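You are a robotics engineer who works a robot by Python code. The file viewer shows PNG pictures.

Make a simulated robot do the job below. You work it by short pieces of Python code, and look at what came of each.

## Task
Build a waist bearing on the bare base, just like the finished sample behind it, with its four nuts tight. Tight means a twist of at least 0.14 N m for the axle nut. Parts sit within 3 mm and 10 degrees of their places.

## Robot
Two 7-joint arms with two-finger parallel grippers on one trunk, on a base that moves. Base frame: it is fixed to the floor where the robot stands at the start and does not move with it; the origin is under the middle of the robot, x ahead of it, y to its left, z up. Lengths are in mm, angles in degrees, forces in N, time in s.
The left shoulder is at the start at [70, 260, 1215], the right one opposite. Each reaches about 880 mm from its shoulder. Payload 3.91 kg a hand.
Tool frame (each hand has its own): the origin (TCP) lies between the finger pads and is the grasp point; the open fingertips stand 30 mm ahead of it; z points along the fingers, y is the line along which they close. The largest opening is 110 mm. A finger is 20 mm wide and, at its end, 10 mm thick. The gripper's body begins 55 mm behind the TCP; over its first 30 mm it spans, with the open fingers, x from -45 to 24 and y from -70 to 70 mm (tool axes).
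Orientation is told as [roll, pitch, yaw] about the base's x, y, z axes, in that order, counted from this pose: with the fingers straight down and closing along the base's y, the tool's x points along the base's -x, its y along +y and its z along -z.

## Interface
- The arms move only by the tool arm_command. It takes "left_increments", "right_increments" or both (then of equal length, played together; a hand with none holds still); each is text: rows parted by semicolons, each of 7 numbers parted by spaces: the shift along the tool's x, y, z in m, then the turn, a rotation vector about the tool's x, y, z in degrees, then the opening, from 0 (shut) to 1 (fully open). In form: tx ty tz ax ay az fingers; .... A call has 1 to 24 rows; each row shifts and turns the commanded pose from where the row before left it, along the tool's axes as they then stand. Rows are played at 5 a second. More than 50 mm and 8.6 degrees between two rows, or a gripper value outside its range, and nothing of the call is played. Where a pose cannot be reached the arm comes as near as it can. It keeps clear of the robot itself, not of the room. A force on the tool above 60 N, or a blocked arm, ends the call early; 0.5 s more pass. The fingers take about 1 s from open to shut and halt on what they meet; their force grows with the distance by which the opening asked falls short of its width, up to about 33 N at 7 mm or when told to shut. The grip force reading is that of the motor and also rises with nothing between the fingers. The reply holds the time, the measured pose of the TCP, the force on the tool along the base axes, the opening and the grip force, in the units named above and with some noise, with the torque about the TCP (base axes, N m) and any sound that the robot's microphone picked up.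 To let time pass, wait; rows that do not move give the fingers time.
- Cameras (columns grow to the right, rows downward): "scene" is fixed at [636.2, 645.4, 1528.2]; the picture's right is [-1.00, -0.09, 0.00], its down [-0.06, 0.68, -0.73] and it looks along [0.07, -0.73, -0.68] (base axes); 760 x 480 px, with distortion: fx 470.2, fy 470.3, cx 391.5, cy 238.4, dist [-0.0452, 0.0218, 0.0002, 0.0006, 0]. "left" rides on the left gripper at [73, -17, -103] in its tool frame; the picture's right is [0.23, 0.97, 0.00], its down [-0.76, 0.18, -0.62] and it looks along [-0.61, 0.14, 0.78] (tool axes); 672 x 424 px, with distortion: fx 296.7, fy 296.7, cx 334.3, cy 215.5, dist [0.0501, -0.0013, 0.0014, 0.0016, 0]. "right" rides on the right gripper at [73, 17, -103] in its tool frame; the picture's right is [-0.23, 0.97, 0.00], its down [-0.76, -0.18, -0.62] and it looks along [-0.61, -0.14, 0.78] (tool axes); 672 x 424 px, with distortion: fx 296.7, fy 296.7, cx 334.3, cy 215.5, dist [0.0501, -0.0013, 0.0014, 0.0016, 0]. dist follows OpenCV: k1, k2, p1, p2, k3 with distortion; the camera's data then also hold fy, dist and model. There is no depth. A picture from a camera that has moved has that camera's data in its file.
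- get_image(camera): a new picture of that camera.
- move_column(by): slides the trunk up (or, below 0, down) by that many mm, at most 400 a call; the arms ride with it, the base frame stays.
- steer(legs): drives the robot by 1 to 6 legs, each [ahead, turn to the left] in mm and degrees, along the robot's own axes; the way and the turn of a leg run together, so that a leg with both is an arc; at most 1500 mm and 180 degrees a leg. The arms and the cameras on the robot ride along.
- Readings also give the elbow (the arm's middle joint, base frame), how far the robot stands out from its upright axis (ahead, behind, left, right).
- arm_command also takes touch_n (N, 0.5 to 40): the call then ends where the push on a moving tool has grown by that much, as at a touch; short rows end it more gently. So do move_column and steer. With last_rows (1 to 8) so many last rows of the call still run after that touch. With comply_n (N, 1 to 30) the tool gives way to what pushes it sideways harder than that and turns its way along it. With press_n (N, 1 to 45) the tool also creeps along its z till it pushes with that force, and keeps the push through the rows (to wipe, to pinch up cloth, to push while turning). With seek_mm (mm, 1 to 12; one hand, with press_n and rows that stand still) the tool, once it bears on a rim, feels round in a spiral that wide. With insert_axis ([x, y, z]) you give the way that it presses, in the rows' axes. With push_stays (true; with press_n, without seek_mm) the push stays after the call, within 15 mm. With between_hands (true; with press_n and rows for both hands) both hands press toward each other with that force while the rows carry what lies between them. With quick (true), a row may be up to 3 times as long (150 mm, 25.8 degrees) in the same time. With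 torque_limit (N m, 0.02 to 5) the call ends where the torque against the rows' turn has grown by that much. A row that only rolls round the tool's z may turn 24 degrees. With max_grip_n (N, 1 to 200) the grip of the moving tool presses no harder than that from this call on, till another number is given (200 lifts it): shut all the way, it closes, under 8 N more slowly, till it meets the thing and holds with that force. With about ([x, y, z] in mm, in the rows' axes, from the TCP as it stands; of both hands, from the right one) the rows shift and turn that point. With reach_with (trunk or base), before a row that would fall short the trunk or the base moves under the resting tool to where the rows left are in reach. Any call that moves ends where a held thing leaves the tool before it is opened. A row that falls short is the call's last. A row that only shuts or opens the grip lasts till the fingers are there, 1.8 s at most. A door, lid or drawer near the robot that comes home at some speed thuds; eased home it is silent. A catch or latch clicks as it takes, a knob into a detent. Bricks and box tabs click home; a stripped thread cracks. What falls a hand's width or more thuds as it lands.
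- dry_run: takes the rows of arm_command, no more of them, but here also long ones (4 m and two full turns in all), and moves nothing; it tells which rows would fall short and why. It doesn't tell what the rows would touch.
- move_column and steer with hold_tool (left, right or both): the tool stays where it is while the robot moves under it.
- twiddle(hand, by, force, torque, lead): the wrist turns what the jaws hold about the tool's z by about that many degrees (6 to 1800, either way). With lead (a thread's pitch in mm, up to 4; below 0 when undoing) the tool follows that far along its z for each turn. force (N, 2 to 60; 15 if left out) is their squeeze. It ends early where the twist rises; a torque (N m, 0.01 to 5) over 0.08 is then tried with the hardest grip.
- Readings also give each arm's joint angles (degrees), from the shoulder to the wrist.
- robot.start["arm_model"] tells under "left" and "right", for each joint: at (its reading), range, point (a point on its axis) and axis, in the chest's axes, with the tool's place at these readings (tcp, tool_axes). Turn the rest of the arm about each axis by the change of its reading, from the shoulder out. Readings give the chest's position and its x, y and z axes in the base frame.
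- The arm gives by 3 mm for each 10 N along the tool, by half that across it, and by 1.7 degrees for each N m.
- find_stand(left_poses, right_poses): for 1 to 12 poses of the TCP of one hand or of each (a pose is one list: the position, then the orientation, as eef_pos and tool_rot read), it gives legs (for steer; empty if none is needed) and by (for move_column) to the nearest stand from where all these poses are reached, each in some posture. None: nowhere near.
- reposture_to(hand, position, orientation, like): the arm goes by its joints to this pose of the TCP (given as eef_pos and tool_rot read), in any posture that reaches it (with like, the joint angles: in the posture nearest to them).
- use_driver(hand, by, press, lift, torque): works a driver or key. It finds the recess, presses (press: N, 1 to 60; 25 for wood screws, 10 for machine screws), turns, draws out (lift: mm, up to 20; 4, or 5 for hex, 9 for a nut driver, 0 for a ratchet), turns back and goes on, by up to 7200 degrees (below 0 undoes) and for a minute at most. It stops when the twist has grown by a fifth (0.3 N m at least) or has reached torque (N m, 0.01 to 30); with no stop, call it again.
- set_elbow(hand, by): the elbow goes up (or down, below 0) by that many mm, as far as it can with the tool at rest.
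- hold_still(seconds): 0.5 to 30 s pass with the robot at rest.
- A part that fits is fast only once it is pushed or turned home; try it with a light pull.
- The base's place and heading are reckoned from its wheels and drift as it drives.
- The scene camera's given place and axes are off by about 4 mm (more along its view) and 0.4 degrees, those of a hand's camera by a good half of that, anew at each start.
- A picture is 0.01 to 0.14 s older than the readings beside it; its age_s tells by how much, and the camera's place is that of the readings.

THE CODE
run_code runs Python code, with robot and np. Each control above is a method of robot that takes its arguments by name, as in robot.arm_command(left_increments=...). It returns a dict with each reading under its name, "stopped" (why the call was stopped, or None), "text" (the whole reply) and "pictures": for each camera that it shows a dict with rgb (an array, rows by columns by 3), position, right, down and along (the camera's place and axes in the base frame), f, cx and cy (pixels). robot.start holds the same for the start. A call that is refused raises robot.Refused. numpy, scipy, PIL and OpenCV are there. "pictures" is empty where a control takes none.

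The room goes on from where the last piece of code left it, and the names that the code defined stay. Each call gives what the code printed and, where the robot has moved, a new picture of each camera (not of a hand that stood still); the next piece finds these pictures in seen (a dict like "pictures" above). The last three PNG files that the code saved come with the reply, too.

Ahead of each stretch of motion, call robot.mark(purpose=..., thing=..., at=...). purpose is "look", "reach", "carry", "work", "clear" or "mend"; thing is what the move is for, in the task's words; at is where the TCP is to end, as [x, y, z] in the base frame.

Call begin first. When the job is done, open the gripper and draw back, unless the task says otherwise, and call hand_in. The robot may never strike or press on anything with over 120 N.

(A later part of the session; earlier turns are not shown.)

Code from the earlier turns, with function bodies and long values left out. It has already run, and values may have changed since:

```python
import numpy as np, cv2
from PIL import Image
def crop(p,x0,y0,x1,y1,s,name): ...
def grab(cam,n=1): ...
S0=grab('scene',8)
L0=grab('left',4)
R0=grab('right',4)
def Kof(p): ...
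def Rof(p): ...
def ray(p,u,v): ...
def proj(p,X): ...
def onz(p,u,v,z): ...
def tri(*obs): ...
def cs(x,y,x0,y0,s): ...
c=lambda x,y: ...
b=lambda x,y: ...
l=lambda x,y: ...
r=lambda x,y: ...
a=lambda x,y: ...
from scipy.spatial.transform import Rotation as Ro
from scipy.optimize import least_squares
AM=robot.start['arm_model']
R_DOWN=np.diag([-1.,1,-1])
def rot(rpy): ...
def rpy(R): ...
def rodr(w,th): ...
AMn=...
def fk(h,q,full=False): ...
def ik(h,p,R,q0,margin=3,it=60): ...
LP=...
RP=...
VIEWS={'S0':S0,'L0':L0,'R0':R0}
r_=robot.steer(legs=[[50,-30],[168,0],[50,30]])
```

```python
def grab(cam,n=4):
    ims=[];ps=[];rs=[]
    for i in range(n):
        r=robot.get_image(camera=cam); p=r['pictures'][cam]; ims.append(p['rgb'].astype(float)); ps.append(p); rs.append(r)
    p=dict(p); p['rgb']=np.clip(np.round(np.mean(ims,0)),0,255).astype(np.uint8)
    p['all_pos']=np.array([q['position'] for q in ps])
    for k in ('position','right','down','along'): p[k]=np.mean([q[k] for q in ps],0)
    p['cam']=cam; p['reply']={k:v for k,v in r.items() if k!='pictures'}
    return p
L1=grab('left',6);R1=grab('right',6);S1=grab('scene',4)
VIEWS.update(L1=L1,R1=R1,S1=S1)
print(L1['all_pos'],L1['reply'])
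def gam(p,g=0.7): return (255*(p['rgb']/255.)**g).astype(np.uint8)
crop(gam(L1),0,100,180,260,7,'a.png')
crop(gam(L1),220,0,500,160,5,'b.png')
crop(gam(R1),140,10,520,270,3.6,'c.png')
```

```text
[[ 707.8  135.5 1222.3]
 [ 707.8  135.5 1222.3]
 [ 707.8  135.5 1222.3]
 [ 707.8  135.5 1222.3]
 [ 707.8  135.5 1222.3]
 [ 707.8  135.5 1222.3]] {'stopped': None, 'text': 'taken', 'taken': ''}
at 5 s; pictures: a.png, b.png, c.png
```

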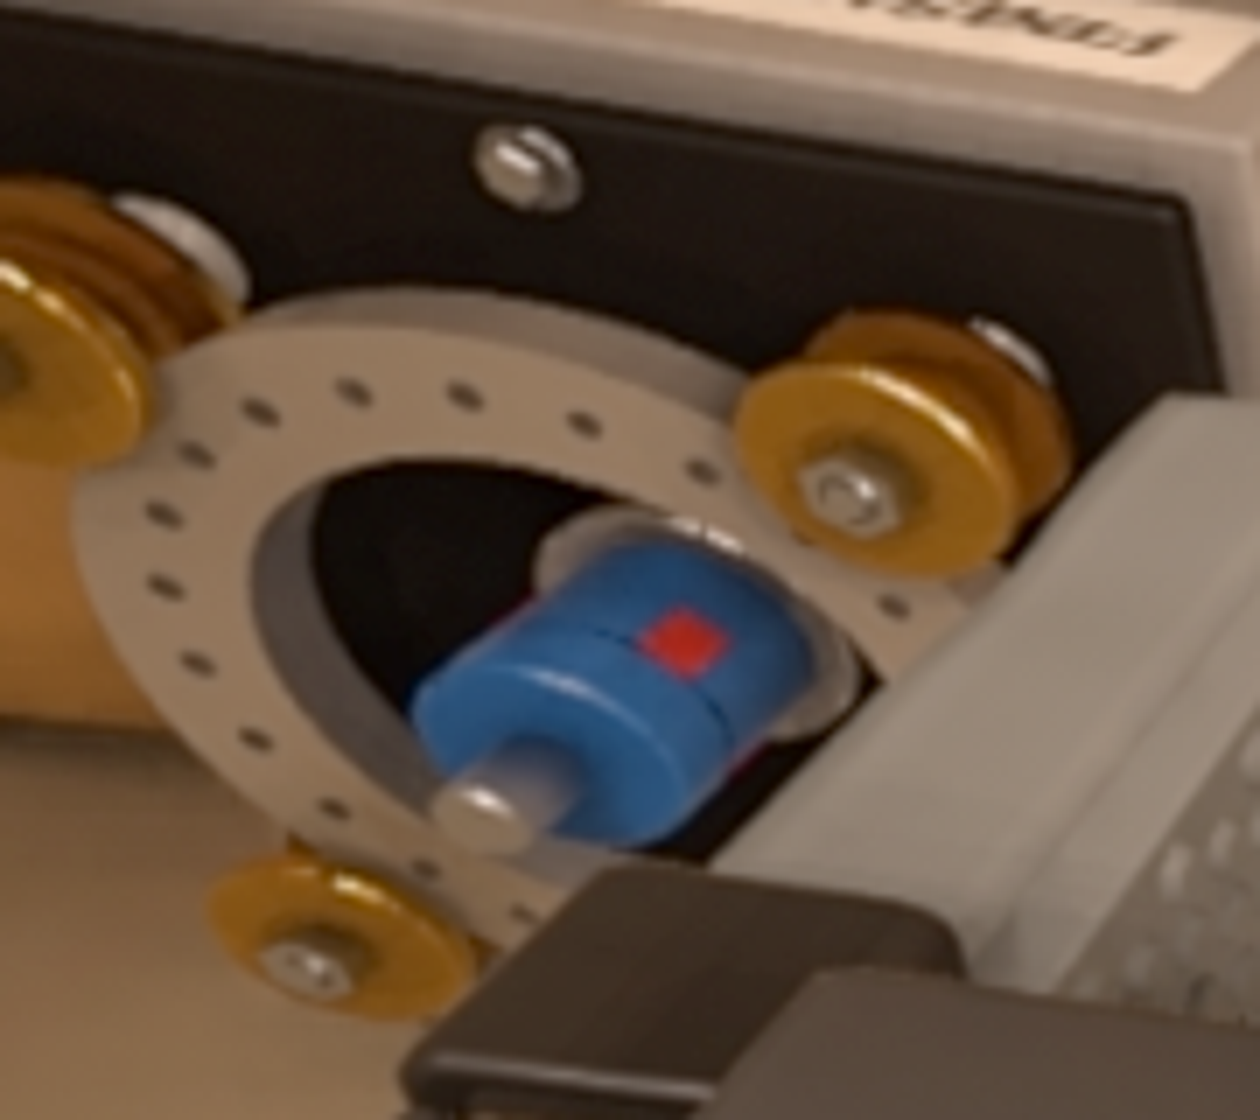

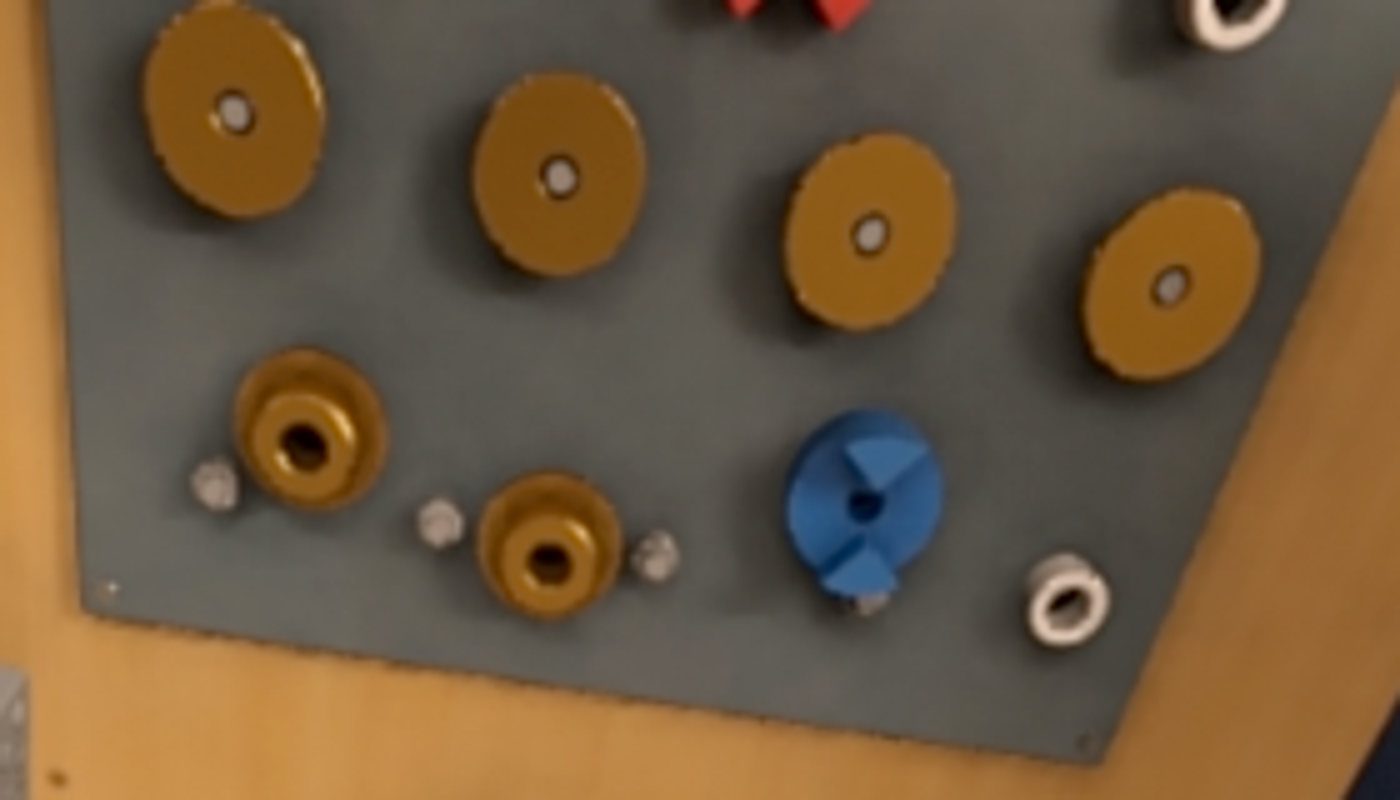

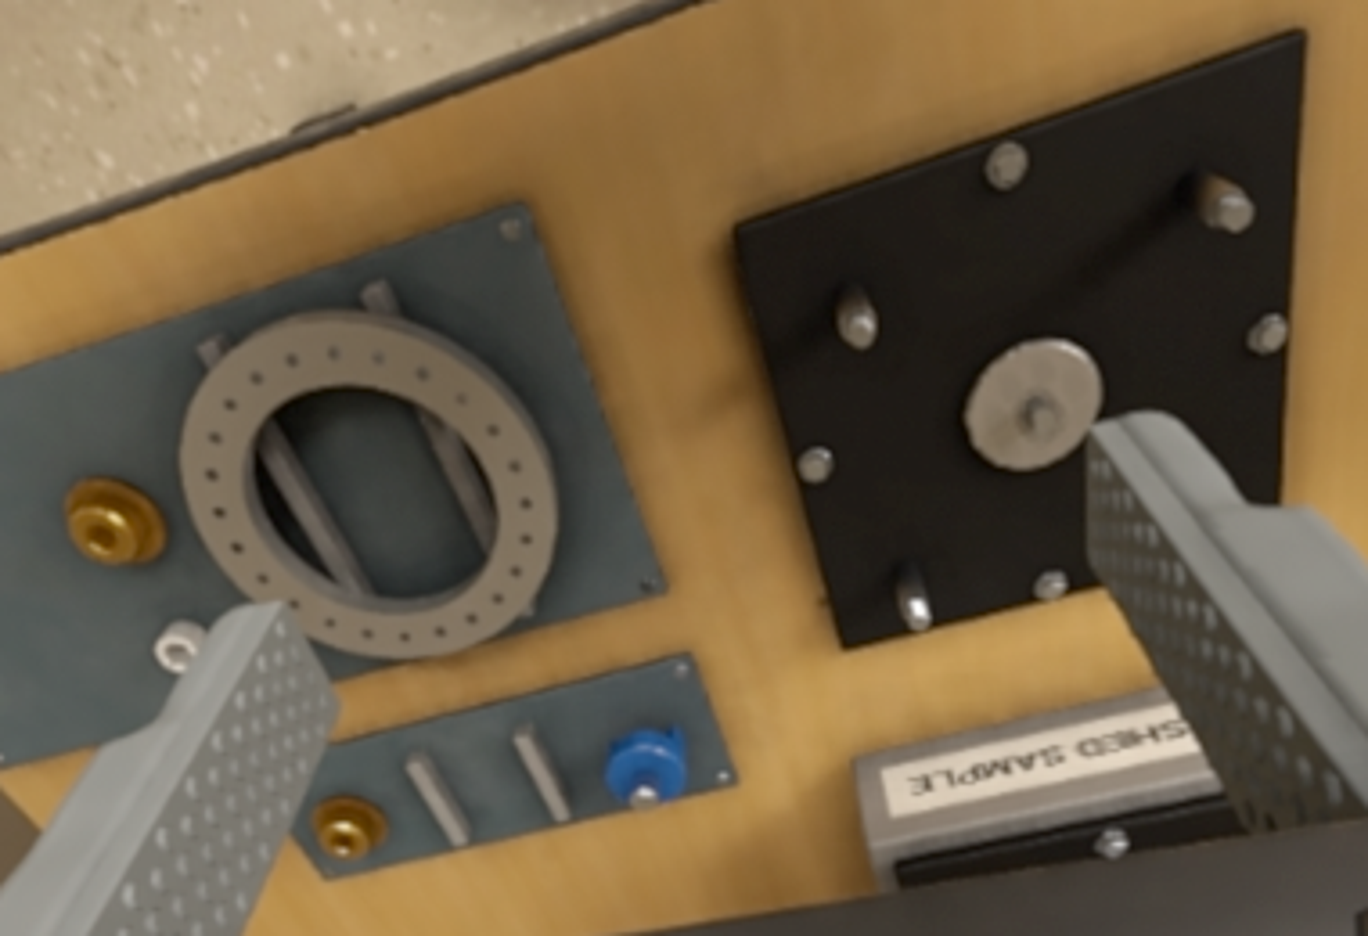

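```python
from scipy import ndimage as ndi
def gray(p): return p['rgb'].astype(float)@np.array([.3,.59,.11])
def blob(p,u,v,sign,sig=1.2,rad=4,ch=None):
    g=gray(p) if ch is None else p['rgb'][...,ch].astype(float)
    H,W=g.shape
    if not(6<u<W-7 and 6<v<H-7): return None
    x0=int(max(0,u-25));y0=int(max(0,v-25));g=g[y0:y0+51,x0:x0+51]
    D=sign*(ndi.gaussian_filter(g,sig)-ndi.gaussian_filter(g,sig*2))
    yy,xx=np.mgrid[:D.shape[0],:D.shape[1]]
    M=np.where((xx+x0-u)**2+(yy+y0-v)**2<=rad**2,D,-1e9); j,i=np.unravel_index(M.argmax(),M.shape)
    if i<1 or j<1 or i>=D.shape[1]-1 or j>=D.shape[0]-1: return None
    if D[j,i]<D[j-1:j+2,i-1:i+2].max(): return None
    gx=(D[j,i+1]-D[j,i-1])/2;gy=(D[j+1,i]-D[j-1,i])/2
    Hh=np.array([[D[j,i+1]-2*D[j,i]+D[j,i-1],(D[j+1,i+1]-D[j+1,i-1]-D[j-1,i+1]+D[j-1,i-1])/4],[0,D[j+1,i]-2*D[j,i]+D[j-1,i]]]);Hh[1,0]=Hh[0,1]
    d=-np.linalg.solve(Hh,[gx,gy])
    return (x0+i+d[0],y0+j+d[1],D[j,i])
def show(p,x0,y0,x1,y1,s,name,pts=(),curves=(),g=0.7,labels=None):
    x0,y0,x1,y1=[int(round(t)) for t in (x0,y0,x1,y1)]
    im=np.array(Image.fromarray(gam(p,g)).crop((x0,y0,x1,y1)).resize((int((x1-x0)*s),int((y1-y0)*s)),Image.BICUBIC))
    T=lambda q:((np.array(q)[...,:2]+0.5-[x0,y0])*s-0.5)
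    for k,q in enumerate(pts):
        t=T(q); cv2.drawMarker(im,(int(round(t[0])),int(round(t[1]))),(0,255,0),cv2.MARKER_CROSS,9,1)
        if labels: cv2.putText(im,str(labels[k]),(int(t[0])+6,int(t[1])-6),0,0.45,(255,255,0),1)
    for cv_ in curves:
        for t in T(cv_): cv2.circle(im,(int(round(t[0])),int(round(t[1]))),1,(0,255,0),-1)
    if name: Image.fromarray(im).save(name)
    return im
for i in range(4):
    r_=robot.hold_still(seconds=0.5); print(r_['left_eef_pos'],r_['left_tool_rot'],r_['right_eef_pos'],r_['right_tool_rot'],r_['left_force'],r_['left_ft_torque'],r_['robot x, y, heading'],robot.get_image(camera='left')['pictures']['left']['position'])
L1=grab('left',4);R1=grab('right',4);VIEWS.update(L1=L1,R1=R1)
print({k:v for k,v in L1.items() if k not in('rgb',)})
show(S0,110,110,500,480,3.4,'a.png')
show(R1,0,0,672,300,2.2,'b.png')
show(L1,0,0,560,280,2.5,'c.png')
```

```text
[782.8, 154.3, 1120.5] [0.0, 0.0, -0.1] [596.8, -253.7, 1138.5] [0.1, -0.1, 0.1] [-0.8, -0.1, -0.2] [-0.02, 0.0, 0.0] [237.0, -108.0, 0.0] [ 708.3  136.6 1221.7]
[783.4, 154.0, 1120.3] [0.0, 0.1, -0.1] [595.9, -254.2, 1136.5] [0.1, 0.0, 0.1] [0.0, 0.1, -0.6] [0.0, -0.02, -0.02] [237.0, -108.0, 0.0] [ 708.5  136.9 1221.6]
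[783.4, 154.2, 1120.2] [0.0, 0.0, -0.1] [595.9, -254.1, 1136.5] [0.1, 0.0, 0.1] [0.0, 0.1, 0.8] [0.01, 0.0, 0.01] [237.0, -108.0, 0.0] [ 708.5  137.1 1221.6]
[783.4, 154.2, 1120.2] [0.0, 0.1, -0.1] [595.9, -254.0, 1136.5] [0.1, 0.0, 0.1] [0.1, -0.7, -0.5] [-0.01, -0.01, -0.02] [237.0, -108.0, 0.0] [ 708.5  137.1 1221.6]
{'position': array([ 708.5,  137.1, 1221.6]), 'right': array([-0.2,  1. ,  0. ]), 'down': array([0.8, 0.2, 0.6]), 'along': array([ 0.6,  0.1, -0.8]), 'f': 296.7, 'cx': 334.3, 'cy': 215.5, 'fy': 296.7, 'dist': array([ 0.1, -0. ,  0. ,  0. ,  0. ]), 'model': 'radial', 'age_s': 0.017, 'all_pos': array([[ 708.5,  137.1, 1221.6],
       [ 708.5,  137.1, 1221.6],
       [ 708.5,  137.1, 1221.6],
       [ 708.5,  137.1, 1221.6]]), 'cam': 'left', 'reply': {'stopped': None, 'text': 'taken', 'taken': ''}}
at 7 s; pictures: scene, a.png, b.png, c.png
```

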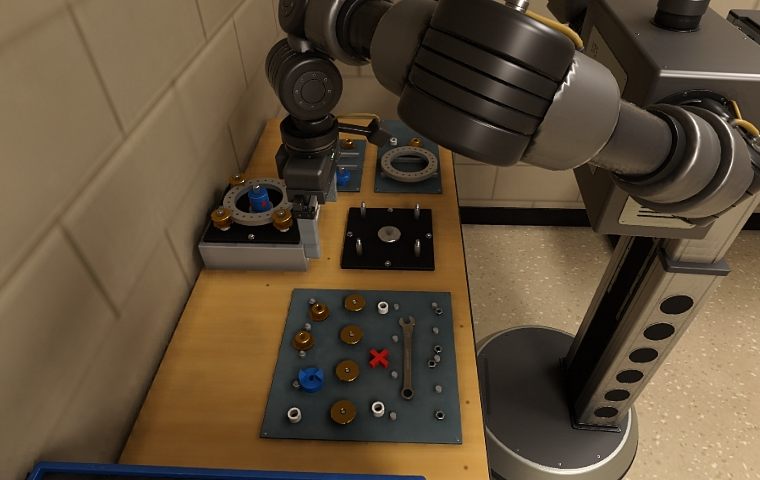

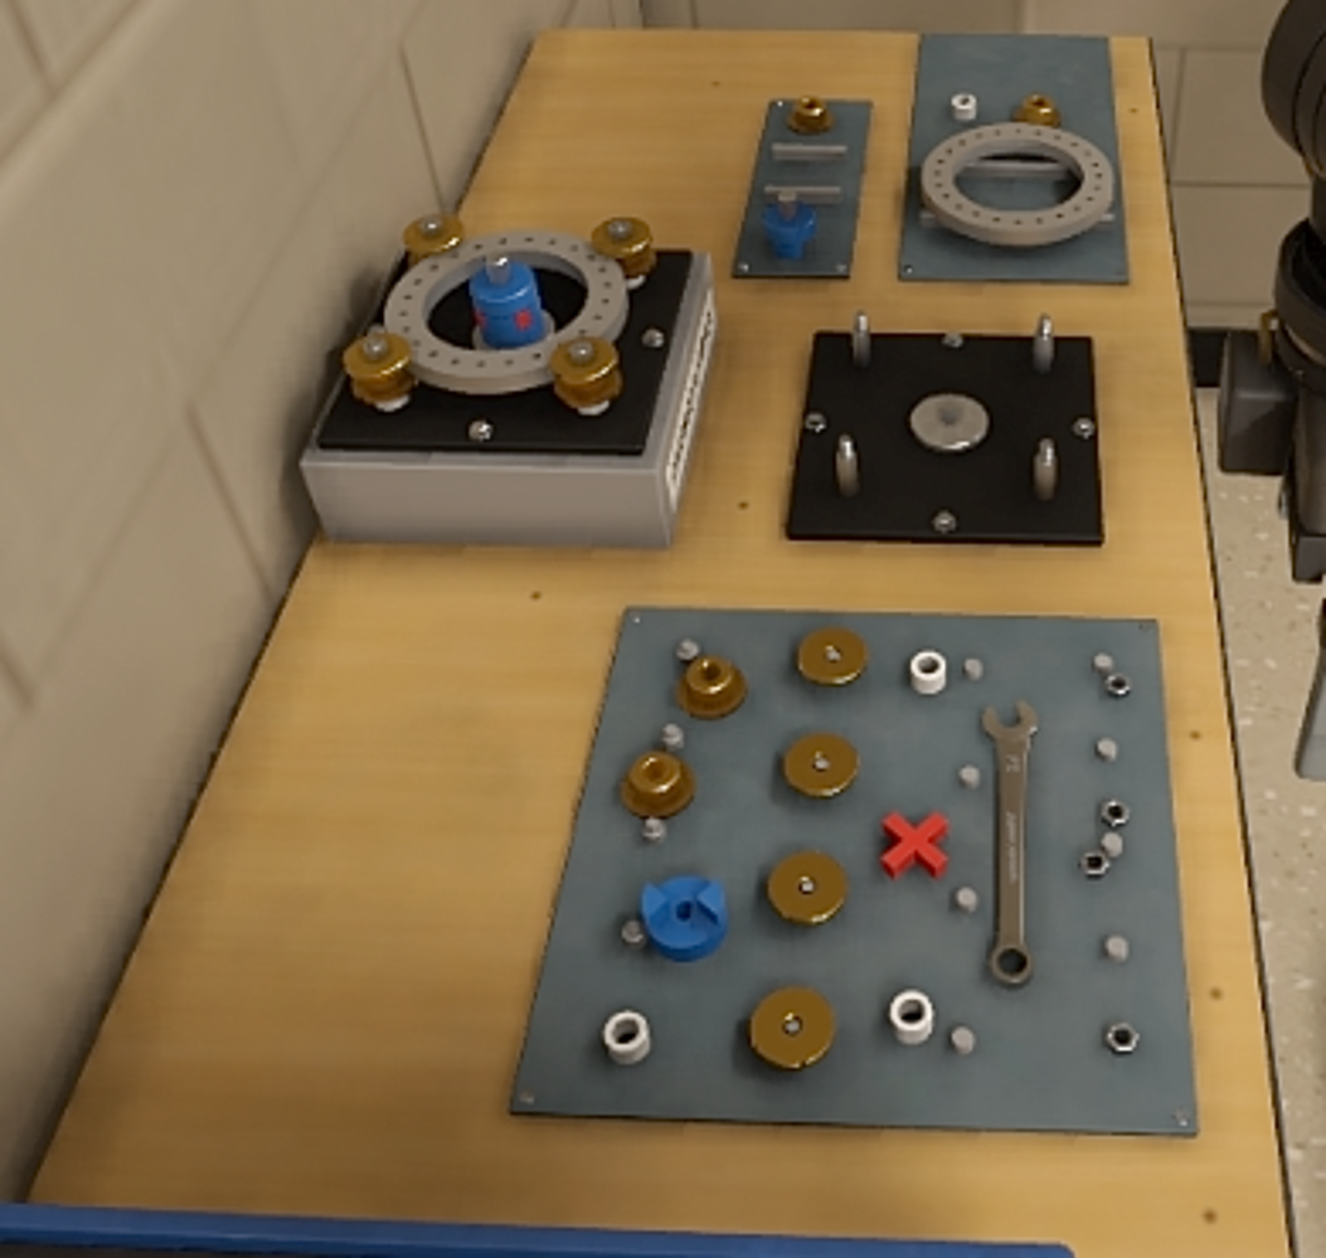

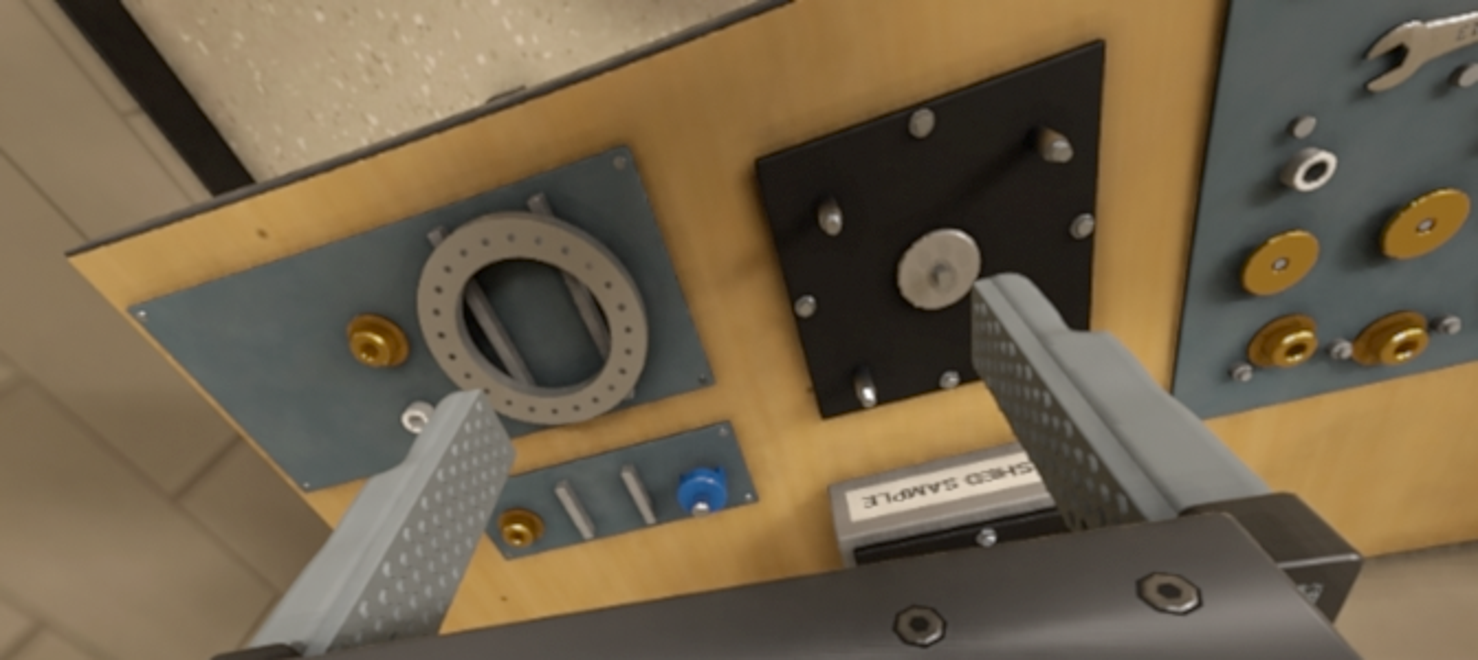

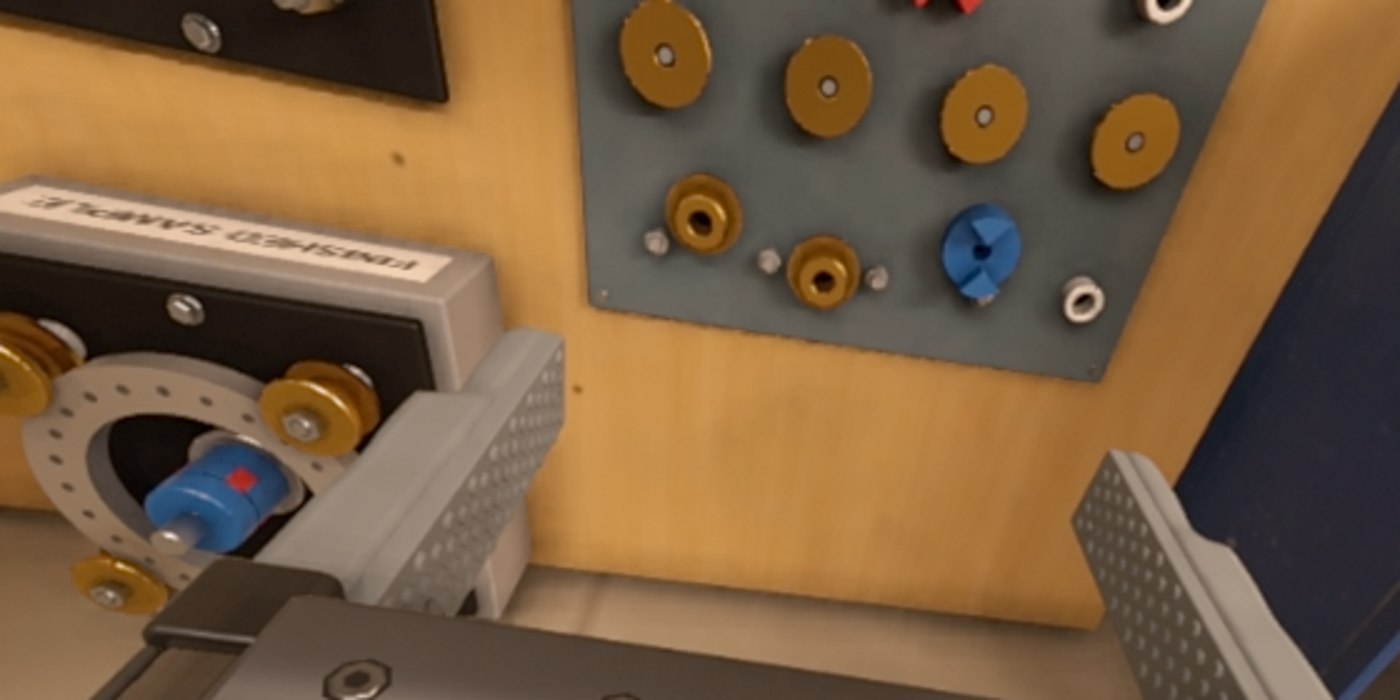

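```python
s_=lambda x,y:cs(x,y,110,110,3.4)
r1=lambda x,y:cs(x,y,0,0,2.2)
l1=lambda x,y:cs(x,y,0,0,2.5)
l0=lambda x,y:cs(x,y,0,0,3)
r0=lambda x,y:cs(x,y,180,100,3)
OBS=[] # view, name, u, v, sigma
def addblob(view,name,uv,sign,sig=1.2,rad=3,ch=None,sd=0.25):
    b_=blob(VIEWS[view],uv[0],uv[1],sign,sig,rad,ch)
    if b_ is None: print('miss',view,name); return
    OBS.append((view,name,b_[0],b_[1],sd))
for n,d in {'k1':{'S0':s_(742,505),'L1':l1(398,158),'L0':l0(337,595)},'k2':{'S0':s_(536,595),'L1':l1(577,389)},
 'k3':{'S0':s_(1195,735),'L0':l0(589,90),'R0':r0(983,141)},'k4':{'S0':s_(1216,993),'L0':l0(975,168),'R0':r0(1341,50)},
 'k5':{'S0':s_(1133,110),'R1':r1(262,233)},'k6':{'S0':s_(716,83),'R1':r1(503,598)}}.items():
    for v,uv in d.items(): addblob(v,n,uv,-1,1.3)
for n,d in {'dp1':{'S0':s_(832,654),'L1':l1(665,55),'R1':r1(1280,264)},'dp2':{'S0':s_(821,763),'L1':l1(828,87),'R1':r1(1426,225),'L0':l0(706,560)},
 'dp3':{'S0':s_(807,886),'L1':l1(984,116),'L0':l0(847,579)},'dp4':{'S0':s_(792,1026),'L1':l1(1135,142),'L0':l0(982,595),'R0':r0(1331,372)}}.items():
    for v,uv in d.items(): addblob(v,n,uv,1,1.5,ch=2,sd=0.4)
man={'pc_ny+':{'S0':s_(1103,539),'L0':l0(235,152),'R0':r0(720,286),'R1':r1(1103,41)},
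 'pc_fy+':{'S0':s_(788,535),'L0':l0(376,558),'L1':l1(446,101)},
 'pc_ny-':{'S0':s_(1092,338),'R0':r0(408,361),'R1':r1(756,161)},
 'pc_fy-':{'S0':s_(816,332),'R1':r1(822,418)},
 'm1a':{'S0':s_(1157,620),'L0':l0(379,100)},'m1b':{'S0':s_(1197,1132),'L0':l0(1131,236)},'m1c':{'S0':s_(511,1111),'L0':l0(1014,744),'L1':l1(1101,381)},'m1d':{'S0':s_(627,607),'L1':l1(592,306),'R1':r1(1172,424)},
 'm2a':{'S0':s_(1129,280),'R1':r1(626,146),'R0':r0(281,352)},'m2b':{'S0':s_(899,277),'R1':r1(714,384)},'m2c':{'S0':s_(1108,37),'R1':r1(129,309)},'m2d':{'S0':s_(921,35),'R1':r1(308,491)},
 'm3a':{'S0':s_(850,275),'R1':r1(729,421)},'m3b':{'S0':s_(734,274),'R1':r1(758,500)},'m3c':{'S0':s_(770,100),'R1':r1(508,559)},
 'sc_y+':{'S0':s_(944,520),'L0':l0(286,388),'R0':r0(727,411),'R1':r1(1083,226)},'sc_n':{'S0':s_(1084,427),'R0':r0(560,341),'R1':r1(921,122)},
 'sc_y-':{'S0':s_(952,339),'R0':r0(463,469),'R1':r1(805,306)},'sc_f':{'S0':s_(815,422),'L0':l0(150,525),'R1':r1(949,379),'L1':l1(202,33)},
 'ssc_n':{'S0':s_(653,338),'L1':l1(184,309),'R1':r1(987,537),'L0':l0(132,760)}}
for n,d in man.items():
    for v,uv in d.items(): OBS.append((v,n,uv[0],uv[1],0.7))
CAMOF={'S0':'scene','S1':'scene','L0':'left','L1':'left','R0':'right','R1':'right'}
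PRE={'L0','R0'}
CAL={'scene':np.zeros(6),'left':np.zeros(6),'right':np.zeros(6),'pre':np.zeros(3)}
def corr(p,cam=None,cal=None,pre=False,extra=None):
    cal=cal or CAL; cam=cam or p['cam']; d=cal[cam]
    R=Rof(p); pos=np.array(p['position'])+R.T@d[:3]; R=Ro.from_rotvec(np.radians(d[3:])).as_matrix()@R
    if pre:
        Rz=Ro.from_euler('z',cal['pre'][2],degrees=True).as_matrix(); c0=np.array([240,-110,0.])
        pos=Rz@(pos-c0)+c0+np.r_[cal['pre'][:2],0]; R=R@Rz.T
    if extra is not None:
        pos=pos+extra[:3]; R=R@Ro.from_rotvec(np.radians(extra[3:])).as_matrix().T
    q=dict(p); q['position']=pos; q['right'],q['down'],q['along']=R; q['R']=R; return q
def pj(q,X):
    Xc=(np.atleast_2d(X)-q['position'])@(q['R'] if 'R' in q else Rof(q)).T; x=Xc[:,0]/Xc[:,2];y=Xc[:,1]/Xc[:,2];r2=x*x+y*y;k1,k2,p1,p2,k3=q['dist']
    f=1+k1*r2+k2*r2*r2
    return np.c_[q['f']*(x*f+2*p1*x*y+p2*(r2+2*x*x))+q['cx'],q['fy']*(y*f+p1*(r2+2*y*y)+2*p2*x*y)+q['cy']]
PTS={};EXTRA={}
def V(name): return corr(VIEWS[name],CAMOF[name],CAL,name in PRE,EXTRA.get(name))
def BA(verbose=True,sp=0.4,sr=0.04):
    views=sorted({o[0] for o in OBS}); names=sorted({o[1] for o in OBS})
    names=[n for n in names if len({o[0] for o in OBS if o[1]==n})>1]
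    obs=[o for o in OBS if o[1] in names]
    for n in names:
        if n not in PTS: PTS[n]=tri(*[(V(o[0]),o[2],o[3]) for o in obs if o[1]==n])[0]
    hv=[v for v in views if CAMOF[v]!='scene']
    x0=np.r_[CAL['scene'],CAL['left'],CAL['right'],CAL['pre'],np.zeros(6*len(hv)),np.concatenate([PTS[n] for n in names])]
    byv={v:(np.array([names.index(o[1]) for o in obs if o[0]==v]),np.array([o[2:5] for o in obs if o[0]==v])) for v in views}
    groups=[[i for i,n in enumerate(names) if n.startswith(g)] for g in ('k','pc_','m','sc_','dp')]
    def unpack(x): return {'scene':x[:6],'left':x[6:12],'right':x[12:18],'pre':x[18:21]},x[21:21+6*len(hv)].reshape(-1,6),x[21+6*len(hv):].reshape(-1,3)
    def f(x):
        cal,ex,X=unpack(x);res=[]
        for v in views:
            idx,o=byv[v]
            if len(idx)==0: continue
            q=corr(VIEWS[v],CAMOF[v],cal,v in PRE,ex[hv.index(v)] if v in hv else None)
            res.append(((pj(q,X[idx])-o[:,:2])/o[:,2:]).ravel())
        res+= [cal['scene']/[8,8,8,.6,.6,.6],cal['left']/[2,2,3,.3,.3,.3],cal['right']/[2,2,3,.3,.3,.3],cal['pre']/[8,8,.6],(ex/[sp,sp,sp,sr,sr,sr]).ravel()]
        for g in groups:
            if g: res.append((X[g,2]-X[g,2].mean())/0.3)
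        return np.concatenate(res)
    s=least_squares(f,x0,loss='soft_l1',f_scale=1.5,x_scale='jac',max_nfev=40)
    cal,ex,X=unpack(s.x)
    for k in cal: CAL[k]=cal[k].copy()
    for v,e in zip(hv,ex): EXTRA[v]=e.copy()
    for n,x in zip(names,X): PTS[n]=x.copy()
    sd=np.sqrt(np.diag(np.linalg.inv(s.jac.T@s.jac)))
    with np.printoptions(precision=2):
        for k,sl in (('scene',slice(0,6)),('left',slice(6,12)),('right',slice(12,18)),('pre',slice(18,21))): print(k,CAL[k],'+-',sd[sl])
        for v in views:
            idx,o=byv[v]
            if len(idx)==0: continue
            e=pj(V(v),X[idx])-o[:,:2]; n_=np.linalg.norm(e,axis=1)
            if verbose: print(v,len(idx),'rms %.2f'%np.sqrt((n_**2).mean()),EXTRA.get(v),[(names[i],round(k,1)) for i,k,w in zip(idx,n_,o[:,2]) if k>3*w])
BA()
for n in sorted(PTS): print(n,PTS[n])
```

```text
scene [-0.93  1.13 -3.27 -0.31  0.05  0.22] +- [3.41 3.34 5.23 0.12 0.17 0.16]
left [-0.35  0.19 -2.06 -0.24  0.08 -0.13] +- [1.76 1.71 2.5  0.2  0.18 0.17]
right [ 0.27 -0.39  1.82 -0.07 -0.18 -0.02] +- [1.92 1.72 2.44 0.16 0.18 0.16]
pre [-2.46 -1.12 -0.14] +- [1.9  1.52 0.1 ]
L0 14 rms 0.50 [-0.47 -0.07 -0.07  0.    0.04 -0.02] []
L1 11 rms 0.30 [ 0.45  0.06  0.1  -0.   -0.03  0.01] []
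R0 9 rms 0.34 [ 0.46  0.07  0.14  0.01 -0.04 -0.01] []
R1 20 rms 0.30 [-0.44 -0.06 -0.18 -0.    0.04  0.01] []
S0 30 rms 0.37 None []
dp1 [764.6  69.1 814.1]
dp2 [759.5 144.6 814.1]
dp3 [754.4 219.9 814.2]
dp4 [749.1 294.9 814.1]
k1 [844.8 -63.6 794.2]
k2 [956.3  26.2 794.2]
k3 [555.3  91.2 794.1]
k4 [546.4 248.7 794.2]
k5 [ 600.9 -574.1  794.1]
k6 [ 973.2 -582.   794.2]
m1a [578.   11.9 799. ]
m1b [556.4 321.1 799. ]
m1c [874.5 342.9 799. ]
m1d [896.4  35.1 799.1]
m2a [ 600.9 -322.7  799.1]
m2b [ 774.5 -311.   799. ]
m2c [ 626.8 -692.1  799. ]
m2d [ 799.5 -678.5  799. ]
m3a [ 811.  -307.9  799.1]
m3b [ 899.  -302.1  799. ]
m3c [ 917.3 -550.4  799. ]
pc_fy+ [810.2 -34.8 799.8]
pc_fy- [ 824.9 -234.6  799.8]
pc_ny+ [612.9 -48.6 799.7]
pc_ny- [ 626.5 -246.8  799.8]
sc_f [ 808.7 -135.2  805.4]
sc_n [ 627.8 -148.2  805.4]
sc_y+ [712.2 -50.9 805.5]
sc_y- [ 724.9 -232.5  805.4]
ssc_n [ 909.2 -128.   876.6]
at 7 s; pictures: none, as the robot has not moved
```

```python
def samp(p,uv):
    im=p.get('_f')
    if im is None: im=p['rgb'].astype(np.float32); im=255*(im/255)**0.8
    return np.stack([ndi.map_coordinates(im[...,k],[uv[...,1],uv[...,0]],order=1,mode='nearest') for k in range(3)],-1)
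def circ(c,r,th,ax=None):
    e1=np.array([1.,0,0]);e2=np.array([0,1.,0])
    if ax is not None:
        ax=np.array(ax,float);ax/=np.linalg.norm(ax);e1=e1-ax*(e1@ax);e1/=np.linalg.norm(e1);e2=np.cross(ax,e1)
    return np.array(c)+r*(np.cos(th)[:,None]*e1+np.sin(th)[:,None]*e2)
def edges(q,c,r,th,w,pol=0,ch=None,ax=None,thr=4):
    P0=pj(q,circ(c,r,th,ax));T=pj(q,circ(c,r,th+1e-3,ax))-P0;T/=np.linalg.norm(T,axis=1)[:,None];N=np.c_[T[:,1],-T[:,0]]
    N*=np.sign(((pj(q,circ(c,r*1.01,th,ax))-P0)*N).sum(1))[:,None]
    t=np.arange(-w-1.5,w+1.51,0.25)
    S=samp(q,P0[:,None]+t[None,:,None]*N[:,None]); G=ndi.gaussian_filter1d(S,2.0,axis=1,order=1)*4
    if pol==0 and ch is None: M=np.linalg.norm(G,axis=2)/1.7
    else: M=(G@np.array(ch if ch is not None else [.33,.33,.33]))*(pol or 1)
    M=M[:,6:-6];t=t[6:-6];i=M.argmax(1);ok=(i>0)&(i<len(t)-1);i=np.clip(i,1,len(t)-2);k=np.arange(len(th))
    a_,b_,c_=M[k,i-1],M[k,i],M[k,i+1];d=0.5*(a_-c_)/np.minimum(a_-2*b_+c_,-1e-9)*0.25
    H,W=q['rgb'].shape[:2]
    ok&=(b_>thr)&(P0[:,0]>2)&(P0[:,0]<W-3)&(P0[:,1]>2)&(P0[:,1]<H-3)
    return P0+(t[i]+d)[:,None]*N,N,ok
def arc(q,c,part,n=48):
    a0=np.arctan2(q['position'][1]-c[1],q['position'][0]-c[0])
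    if part=='all': return a0+np.linspace(0,2*np.pi,n,endpoint=False)
    if part=='near': return a0+np.radians(np.linspace(-80,80,n))
    if part=='far': return a0+np.radians(np.linspace(100,260,n))
    return a0+np.radians(np.concatenate([np.linspace(a,b,max(4,int(n*(b-a)/240))) for a,b in part]))
def fitrev(qs,xy,circles,free=(),ws=(2.5,1.5,1.2),ax=None,verbose=True):
    # circles: dicts z,r,part,pol,ch ; free: list of ('z'|'r',index) or ('dz',0)
    C=[dict(c) for c in circles];xy=np.array(xy[:2],float)
    def apply(x):
        D=[dict(c) for c in C]
        for (k,i),v in zip(free,x[2:]):
            if k=='dz':
                for d in D: d['z']+=v
            else: D[i][k]+=v
        return xy+x[:2],D
    for w in ws:
        E=[]
        for q in qs:
            for i,c in enumerate(C):
                cc=np.r_[xy,c['z']];th=arc(q,cc,c.get('part','all'))
                U,N,ok=edges(q,cc,c['r'],th,w,c.get('pol',0),c.get('ch'),ax,c.get('thr',4))
                if ok.sum()>2: E.append((q,i,th[ok],U[ok],N[ok]))
        def f(x):
            p_,D=apply(x)
            return np.concatenate([((pj(q,circ(np.r_[p_,D[i]['z']],D[i]['r'],th,ax))-U)*N).sum(1) for q,i,th,U,N in E])
        s=least_squares(f,np.zeros(2+len(free)),loss='cauchy',f_scale=0.3)
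        xy,C=apply(s.x)
    if verbose: print('xy %.2f %.2f'%tuple(xy),' '.join('[z %.1f r %.2f]'%(c['z'],c['r']) for c in C),'med %.2f n %d'%(np.median(abs(s.fun)),len(s.fun)))
    return xy,C
def tile(q,xy,C,half=30,size=360,ax=None,g=0.7):
    u,v=pj(q,np.r_[xy[:2],np.mean([c['z'] for c in C])])[0]
    cur=[pj(q,circ(np.r_[xy[:2],c['z']],c['r'],arc(q,xy,c.get('part','all'),24),ax)) for c in C]
    u=int(round(u));v=int(round(v))
    return show(q,u-half,v-half,u+half,v+half,size/(2*half),None,curves=cur,g=g)[:size,:size]
def sheet(tiles,name,cols=4):
    h=max(t.shape[0] for t in tiles);w=max(t.shape[1] for t in tiles);rows=-(-len(tiles)//cols)
    im=np.zeros((rows*h,min(cols,len(tiles))*w,3),np.uint8)
    for k,t in enumerate(tiles): im[k//cols*h:k//cols*h+t.shape[0],k%cols*w:k%cols*w+t.shape[1]]=t
    Image.fromarray(im).save(name)
T=[]
X=tri((V('S0'),)+s_(927,662),(V('R1'),)+r1(1315,171))[0];print(X)
qs=[V('S0'),V('R1')];xy,C=fitrev(qs,X,[dict(z=X[2],r=9,part='far',pol=-1),dict(z=X[2],r=5.5,pol=1)],free=[('dz',0),('r',0),('r',1)]);T+=[tile(q,xy,C,16) for q in qs]
X=tri((V('S0'),)+s_(625,1027),(V('L1'),)+l1(1083,304))[0];print(X)
qs=[V('S0'),V('L1')];xy,C=fitrev(qs,X,[dict(z=X[2],r=9,part='far',pol=-1),dict(z=X[2],r=5.5,pol=1)],free=[('dz',0),('r',0),('r',1)]);T+=[tile(q,xy,C,16) for q in qs]
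qs=[V('S0'),V('L1'),V('R1'),V('L0')];xy,C=fitrev(qs,PTS['dp2'],[dict(z=814,r=20,part='far',pol=-1,ch=[1,0,-1])],free=[('dz',0),('r',0)]);T+=[tile(q,xy,C,28) for q in qs]
X=tri((V('S0'),)+s_(1017,177),(V('R1'),)+r1(533,322))[0];print(X)
qs=[V('S0'),V('R1')];xy,C=fitrev(qs,X,[dict(z=X[2],r=72,part='far'),dict(z=X[2],r=48,part='near',pol=1)],free=[('dz',0),('r',0),('r',1)],ws=(4,3,2,1.2));T+=[tile(q,xy,C,h) for q,h in zip(qs,(36,64))]
X=tri((V('S0'),)+s_(949,423),(V('R1'),)+r1(939,270))[0];print(X)
qs=[V('S0'),V('R1'),V('R0'),V('L0')];xy,C=fitrev(qs,X,[dict(z=X[2],r=24,part='far',pol=-1)],free=[('dz',0),('r',0)],ws=(4,3,2,1.2));T+=[tile(q,xy,C,h) for q,h in zip(qs,(20,28))]
sheet(T,'a.png')
for k,o in {'s1':[('S0',s_(1046,445)),('R1',r1(1060,150)),('L0',l0(75,262)),('R0',r0(684,394))],'s2':[('S0',s_(846,441)),('L0',l0(212,537))],'s3':[('S0',s_(1045,320)),('R1',r1(831,227)),('R0',r0(478,440))],'s4':[('S0',s_(862,316)),('R1',r1(869,400))],
 'shaft':[('S0',s_(950,410)),('R1',r1(941,278))],'smp s1':[('S0',cs(815,480,200,165,10)),('L1',cs(845,497,0,100,7))],'smp shaft':[('S0',cs(563,207,200,165,10)),('L1',cs(482,815,0,100,7))],
 'smp red':[('S0',cs(640,388,200,165,10)),('L1',cs(684,643,0,100,7))],
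 'rl1':[('S0',s_(709,670)),('L1',l1(701,223)),('R1',r1(1296,346))],'rl2':[('S0',s_(655,771)),('L1',l1(823,281)),('R1',r1(1404,345))],
 'rr1':[('S0',s_(1040,104)),('R1',r1(371,349))],'rr2':[('S0',s_(811,105)),('R1',r1(516,533))],'spr':[('S0',s_(964,101)),('R1',r1(414,420))],'uph':[('S0',s_(786,198)),('R1',r1(702,509))],
 'loh':[('S0',s_(685,910)),('L1',l1(983,251))],'peg':[('S0',s_(973,666)),('R1',r1(1304,127)),('L0',l0(540,388))],'peg2':[('S0',s_(686,647)),('R1',r1(1243,374)),('L1',l1(655,243))],
 'pegn':[('S0',s_(1103,660)),('L0',l0(495,216))],'nut1':[('S0',s_(1117,682)),('L0',l0(530,202))]}.items():
    print(k,*tri(*[(V(v),)+uv for v,uv in o]))
```

```text
[709.1  71.1 815.5]
xy 709.26 72.39 [z 814.7 r 10.03] [z 814.7 r 5.93] med 0.14 n 192
[827.6 304.6 815.3]
xy 827.82 306.05 [z 813.2 r 10.25] [z 813.2 r 5.91] med 0.18 n 191
xy 759.63 144.91 [z 814.8 r 19.58] med 0.18 n 180
[ 690.3 -418.6  820. ]
xy 692.73 -416.72 [z 825.1 r 76.18] [z 825.1 r 51.84] med 0.11 n 188
[ 718.9 -140.6  808. ]
xy 719.06 -141.26 [z 809.4 r 26.71] med 0.19 n 169
s1 [651.1 -83.5 846.8] [0.8, 1.6, 0.8, 0.8]
s2 [776.9 -75.2 845.9] [0.5, 0.5]
s3 [ 660.3 -209.3  846.3] [0.6, 0.8, 0.7]
s4 [ 784.7 -200.1  847.3] [0.2, 0.2]
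shaft [ 719.  -141.9  819. ] [0.9, 0.9]
smp s1 [930.8 -61.3 920.2] [0.7, 0.7]
smp shaft [ 997.4 -119.3  939.7] [1.0, 1.0]
smp red [ 984.1 -107.3  902.2] [0.5, 0.5]
rl1 [830.6  92.7 818.6] [1.5, 0.8, 1.9]
rl2 [846.2 161.2 817. ] [0.4, 0.3, 0.7]
rr1 [ 681.8 -536.8  818.3] [0.3, 0.3]
rr2 [ 874.3 -517.9  816. ] [1.0, 1.0]
spr [ 746.6 -544.2  812.3] [0.5, 0.5]
uph [ 862.9 -342.8  841.4] [0.6, 0.6]
loh [812.7 240.7 815.4] [0.0, 0.0]
peg [684.   63.9 806.6] [0.0, 0.5, 0.5]
peg2 [850.3  69.5 810.1] [0.7, 0.1, 0.6]
pegn [609.1  53.4 807.5] [0.6, 0.6]
nut1 [600.5  67.5 805.9] [0.6, 0.6]
at 7 s; pictures: a.png
```

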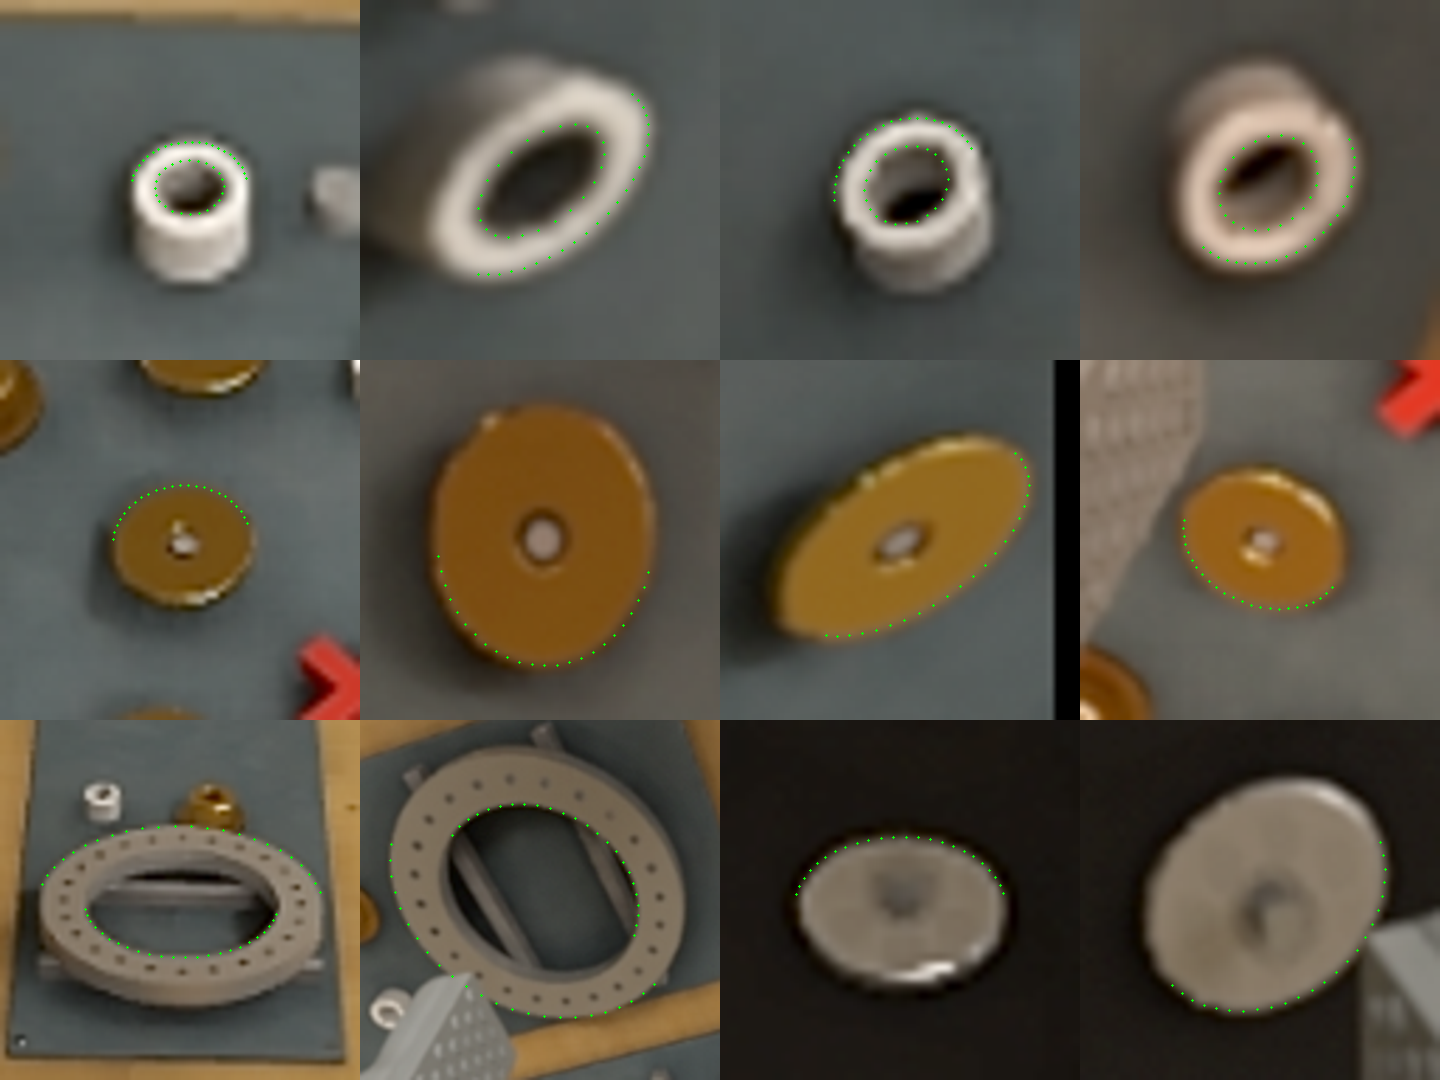

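```python
ST=dict(r_)
def pose(h,r=None):
    r=r or ST; return np.array(r[h+'_eef_pos'],float),rot(r[h+'_tool_rot'])
for nm,rr,h in (('L0',robot.start,'left'),('R0',robot.start,'right'),('L1',r_,'left'),('R1',r_,'right')):
    p,R=pose(h,rr);q=VIEWS[nm];q['tcp']=(p,R)
    with np.printoptions(precision=4): print(nm,R.T@(q['position']-p),(Rof(q)@R).ravel())
T=[]
for nm in ('L1','R1'):
    q=V(nm);p,R=q['tcp']
    for sgn in (-1,1):
        pts=[p+R@np.array([x,sgn*(55.1+t),z]) for x,t,z in ((10,0,30),(-10,0,30),(10,10,30),(10,0,0),(-10,0,0))]
        uv=pj(q,pts);u,v=uv[0]
        T.append(show(q,u-45,v-20,u+45,v+70,6,None,pts=uv))
sheet(T,'a.png',2)
```

```text
L0 [  73.2711  -16.6279 -102.6   ] [ 0.2293  0.9734 -0.0009 -0.7618  0.1789 -0.6226 -0.6058  0.1435  0.7826]
R0 [  74.4909   16.4114 -103.7017] [-0.2289  0.9735  0.001  -0.7626 -0.1787 -0.6218 -0.6051 -0.1431  0.7832]
L1 [  75.0469  -17.2307 -101.2692] [ 0.2292  0.9734 -0.0001 -0.7614  0.1792 -0.623  -0.6064  0.1429  0.7822]
R1 [  72.1707   17.011  -105.9705] [-0.2284  0.9736 -0.0001 -0.7603 -0.1784 -0.6246 -0.6082 -0.1426  0.7809]
at 7 s; pictures: a.png
```

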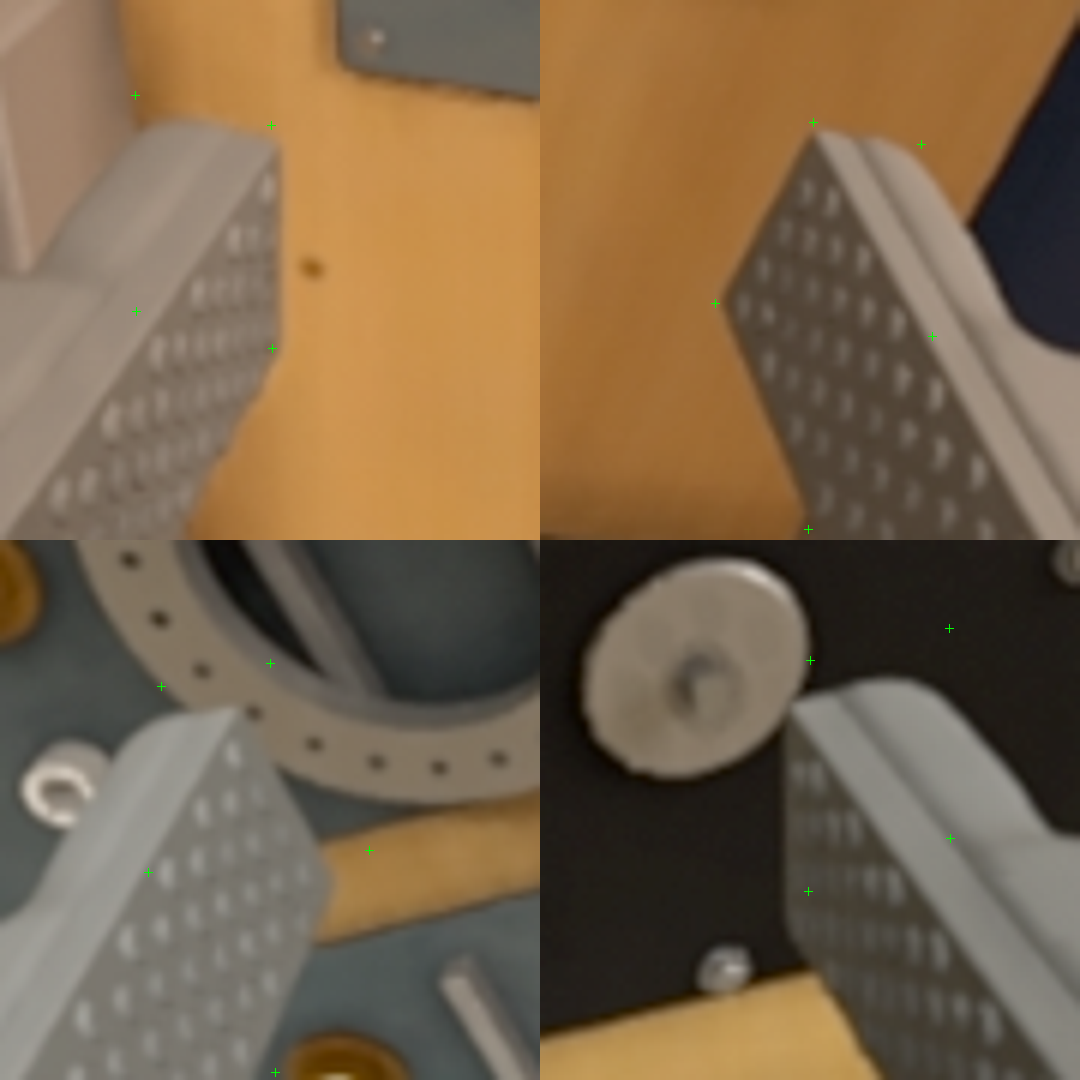

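```python
def mk(sg):
    pos=np.array([73.0,sg*17.2,-103.]);R=np.array([[-sg*0.2290,0.9734,0],[-0.7615,-sg*0.179,-0.6228],[-0.6062,-sg*0.1428,0.7824]]);U,_,W=np.linalg.svd(R);return pos,U@W
MOUNT={'left':mk(-1),'right':mk(1)}
def tool_of(p,h):
    mp,mR=MOUNT[h];R=Rof(p).T@mR;return np.array(p['position'])-R@mp,R
FING={}
pix={('L1',-1):[(279,148),(281,340)],('L1',1):[(815-540,130),(723-540,298)],('R1',-1):[(237,706-540),(334,885-540)],('R1',1):[(787-540,706-540),(787-540,925-540)]}
T=[]
for (nm,sgn),pp in pix.items():
    q=V(nm);p,R=q['tcp'];u,v=pj(q,[p+R@np.array([10,sgn*55.1,30])])[0]
    x0,y0=int(round(u-45)),int(round(v-20))
    for xx,(a_,b_) in zip((10,-10),pp):
        FING.setdefault(CAMOF[nm],[]).append((np.array([xx,sgn*55.1,30.]),np.array(cs(a_,b_,x0,y0,6))))
for h,nm in (('left','L1'),('right','R1')):
    q=corr(VIEWS[nm],h);p,R=tool_of(VIEWS[nm],h)
    X=np.array([f[0] for f in FING[h]]);U=np.array([f[1] for f in FING[h]])
    s=least_squares(lambda d:(pj(q,p+(X+d)@R.T)-U).ravel(),np.zeros(3))
    with np.printoptions(precision=2): print(h,'fingers seen at offset',s.x,'res',s.fun,'tool from cam',p,rpy(R))
    for f in FING[h]: T.append(show(q,f[1][0]-12,f[1][1]-12,f[1][0]+12,f[1][1]+12,14,None,pts=[f[1]]))
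sheet(T,'a.png')
```

```text
left fingers seen at offset [-2.12  0.57 -1.08] res [ 0.54 -2.62  0.16  2.23  0.03 -0.64 -0.85  1.39] tool from cam [ 781.37  154.19 1118.49] [ 0.    0.09 -0.09]
right fingers seen at offset [-0.57 -2.47 -0.51] res [-0.34 -0.44  0.72  0.63 -0.22 -0.94 -0.06  0.89] tool from cam [ 596.98 -254.18 1139.64] [ 0.08 -0.13  0.14]
at 7 s; pictures: a.png
```

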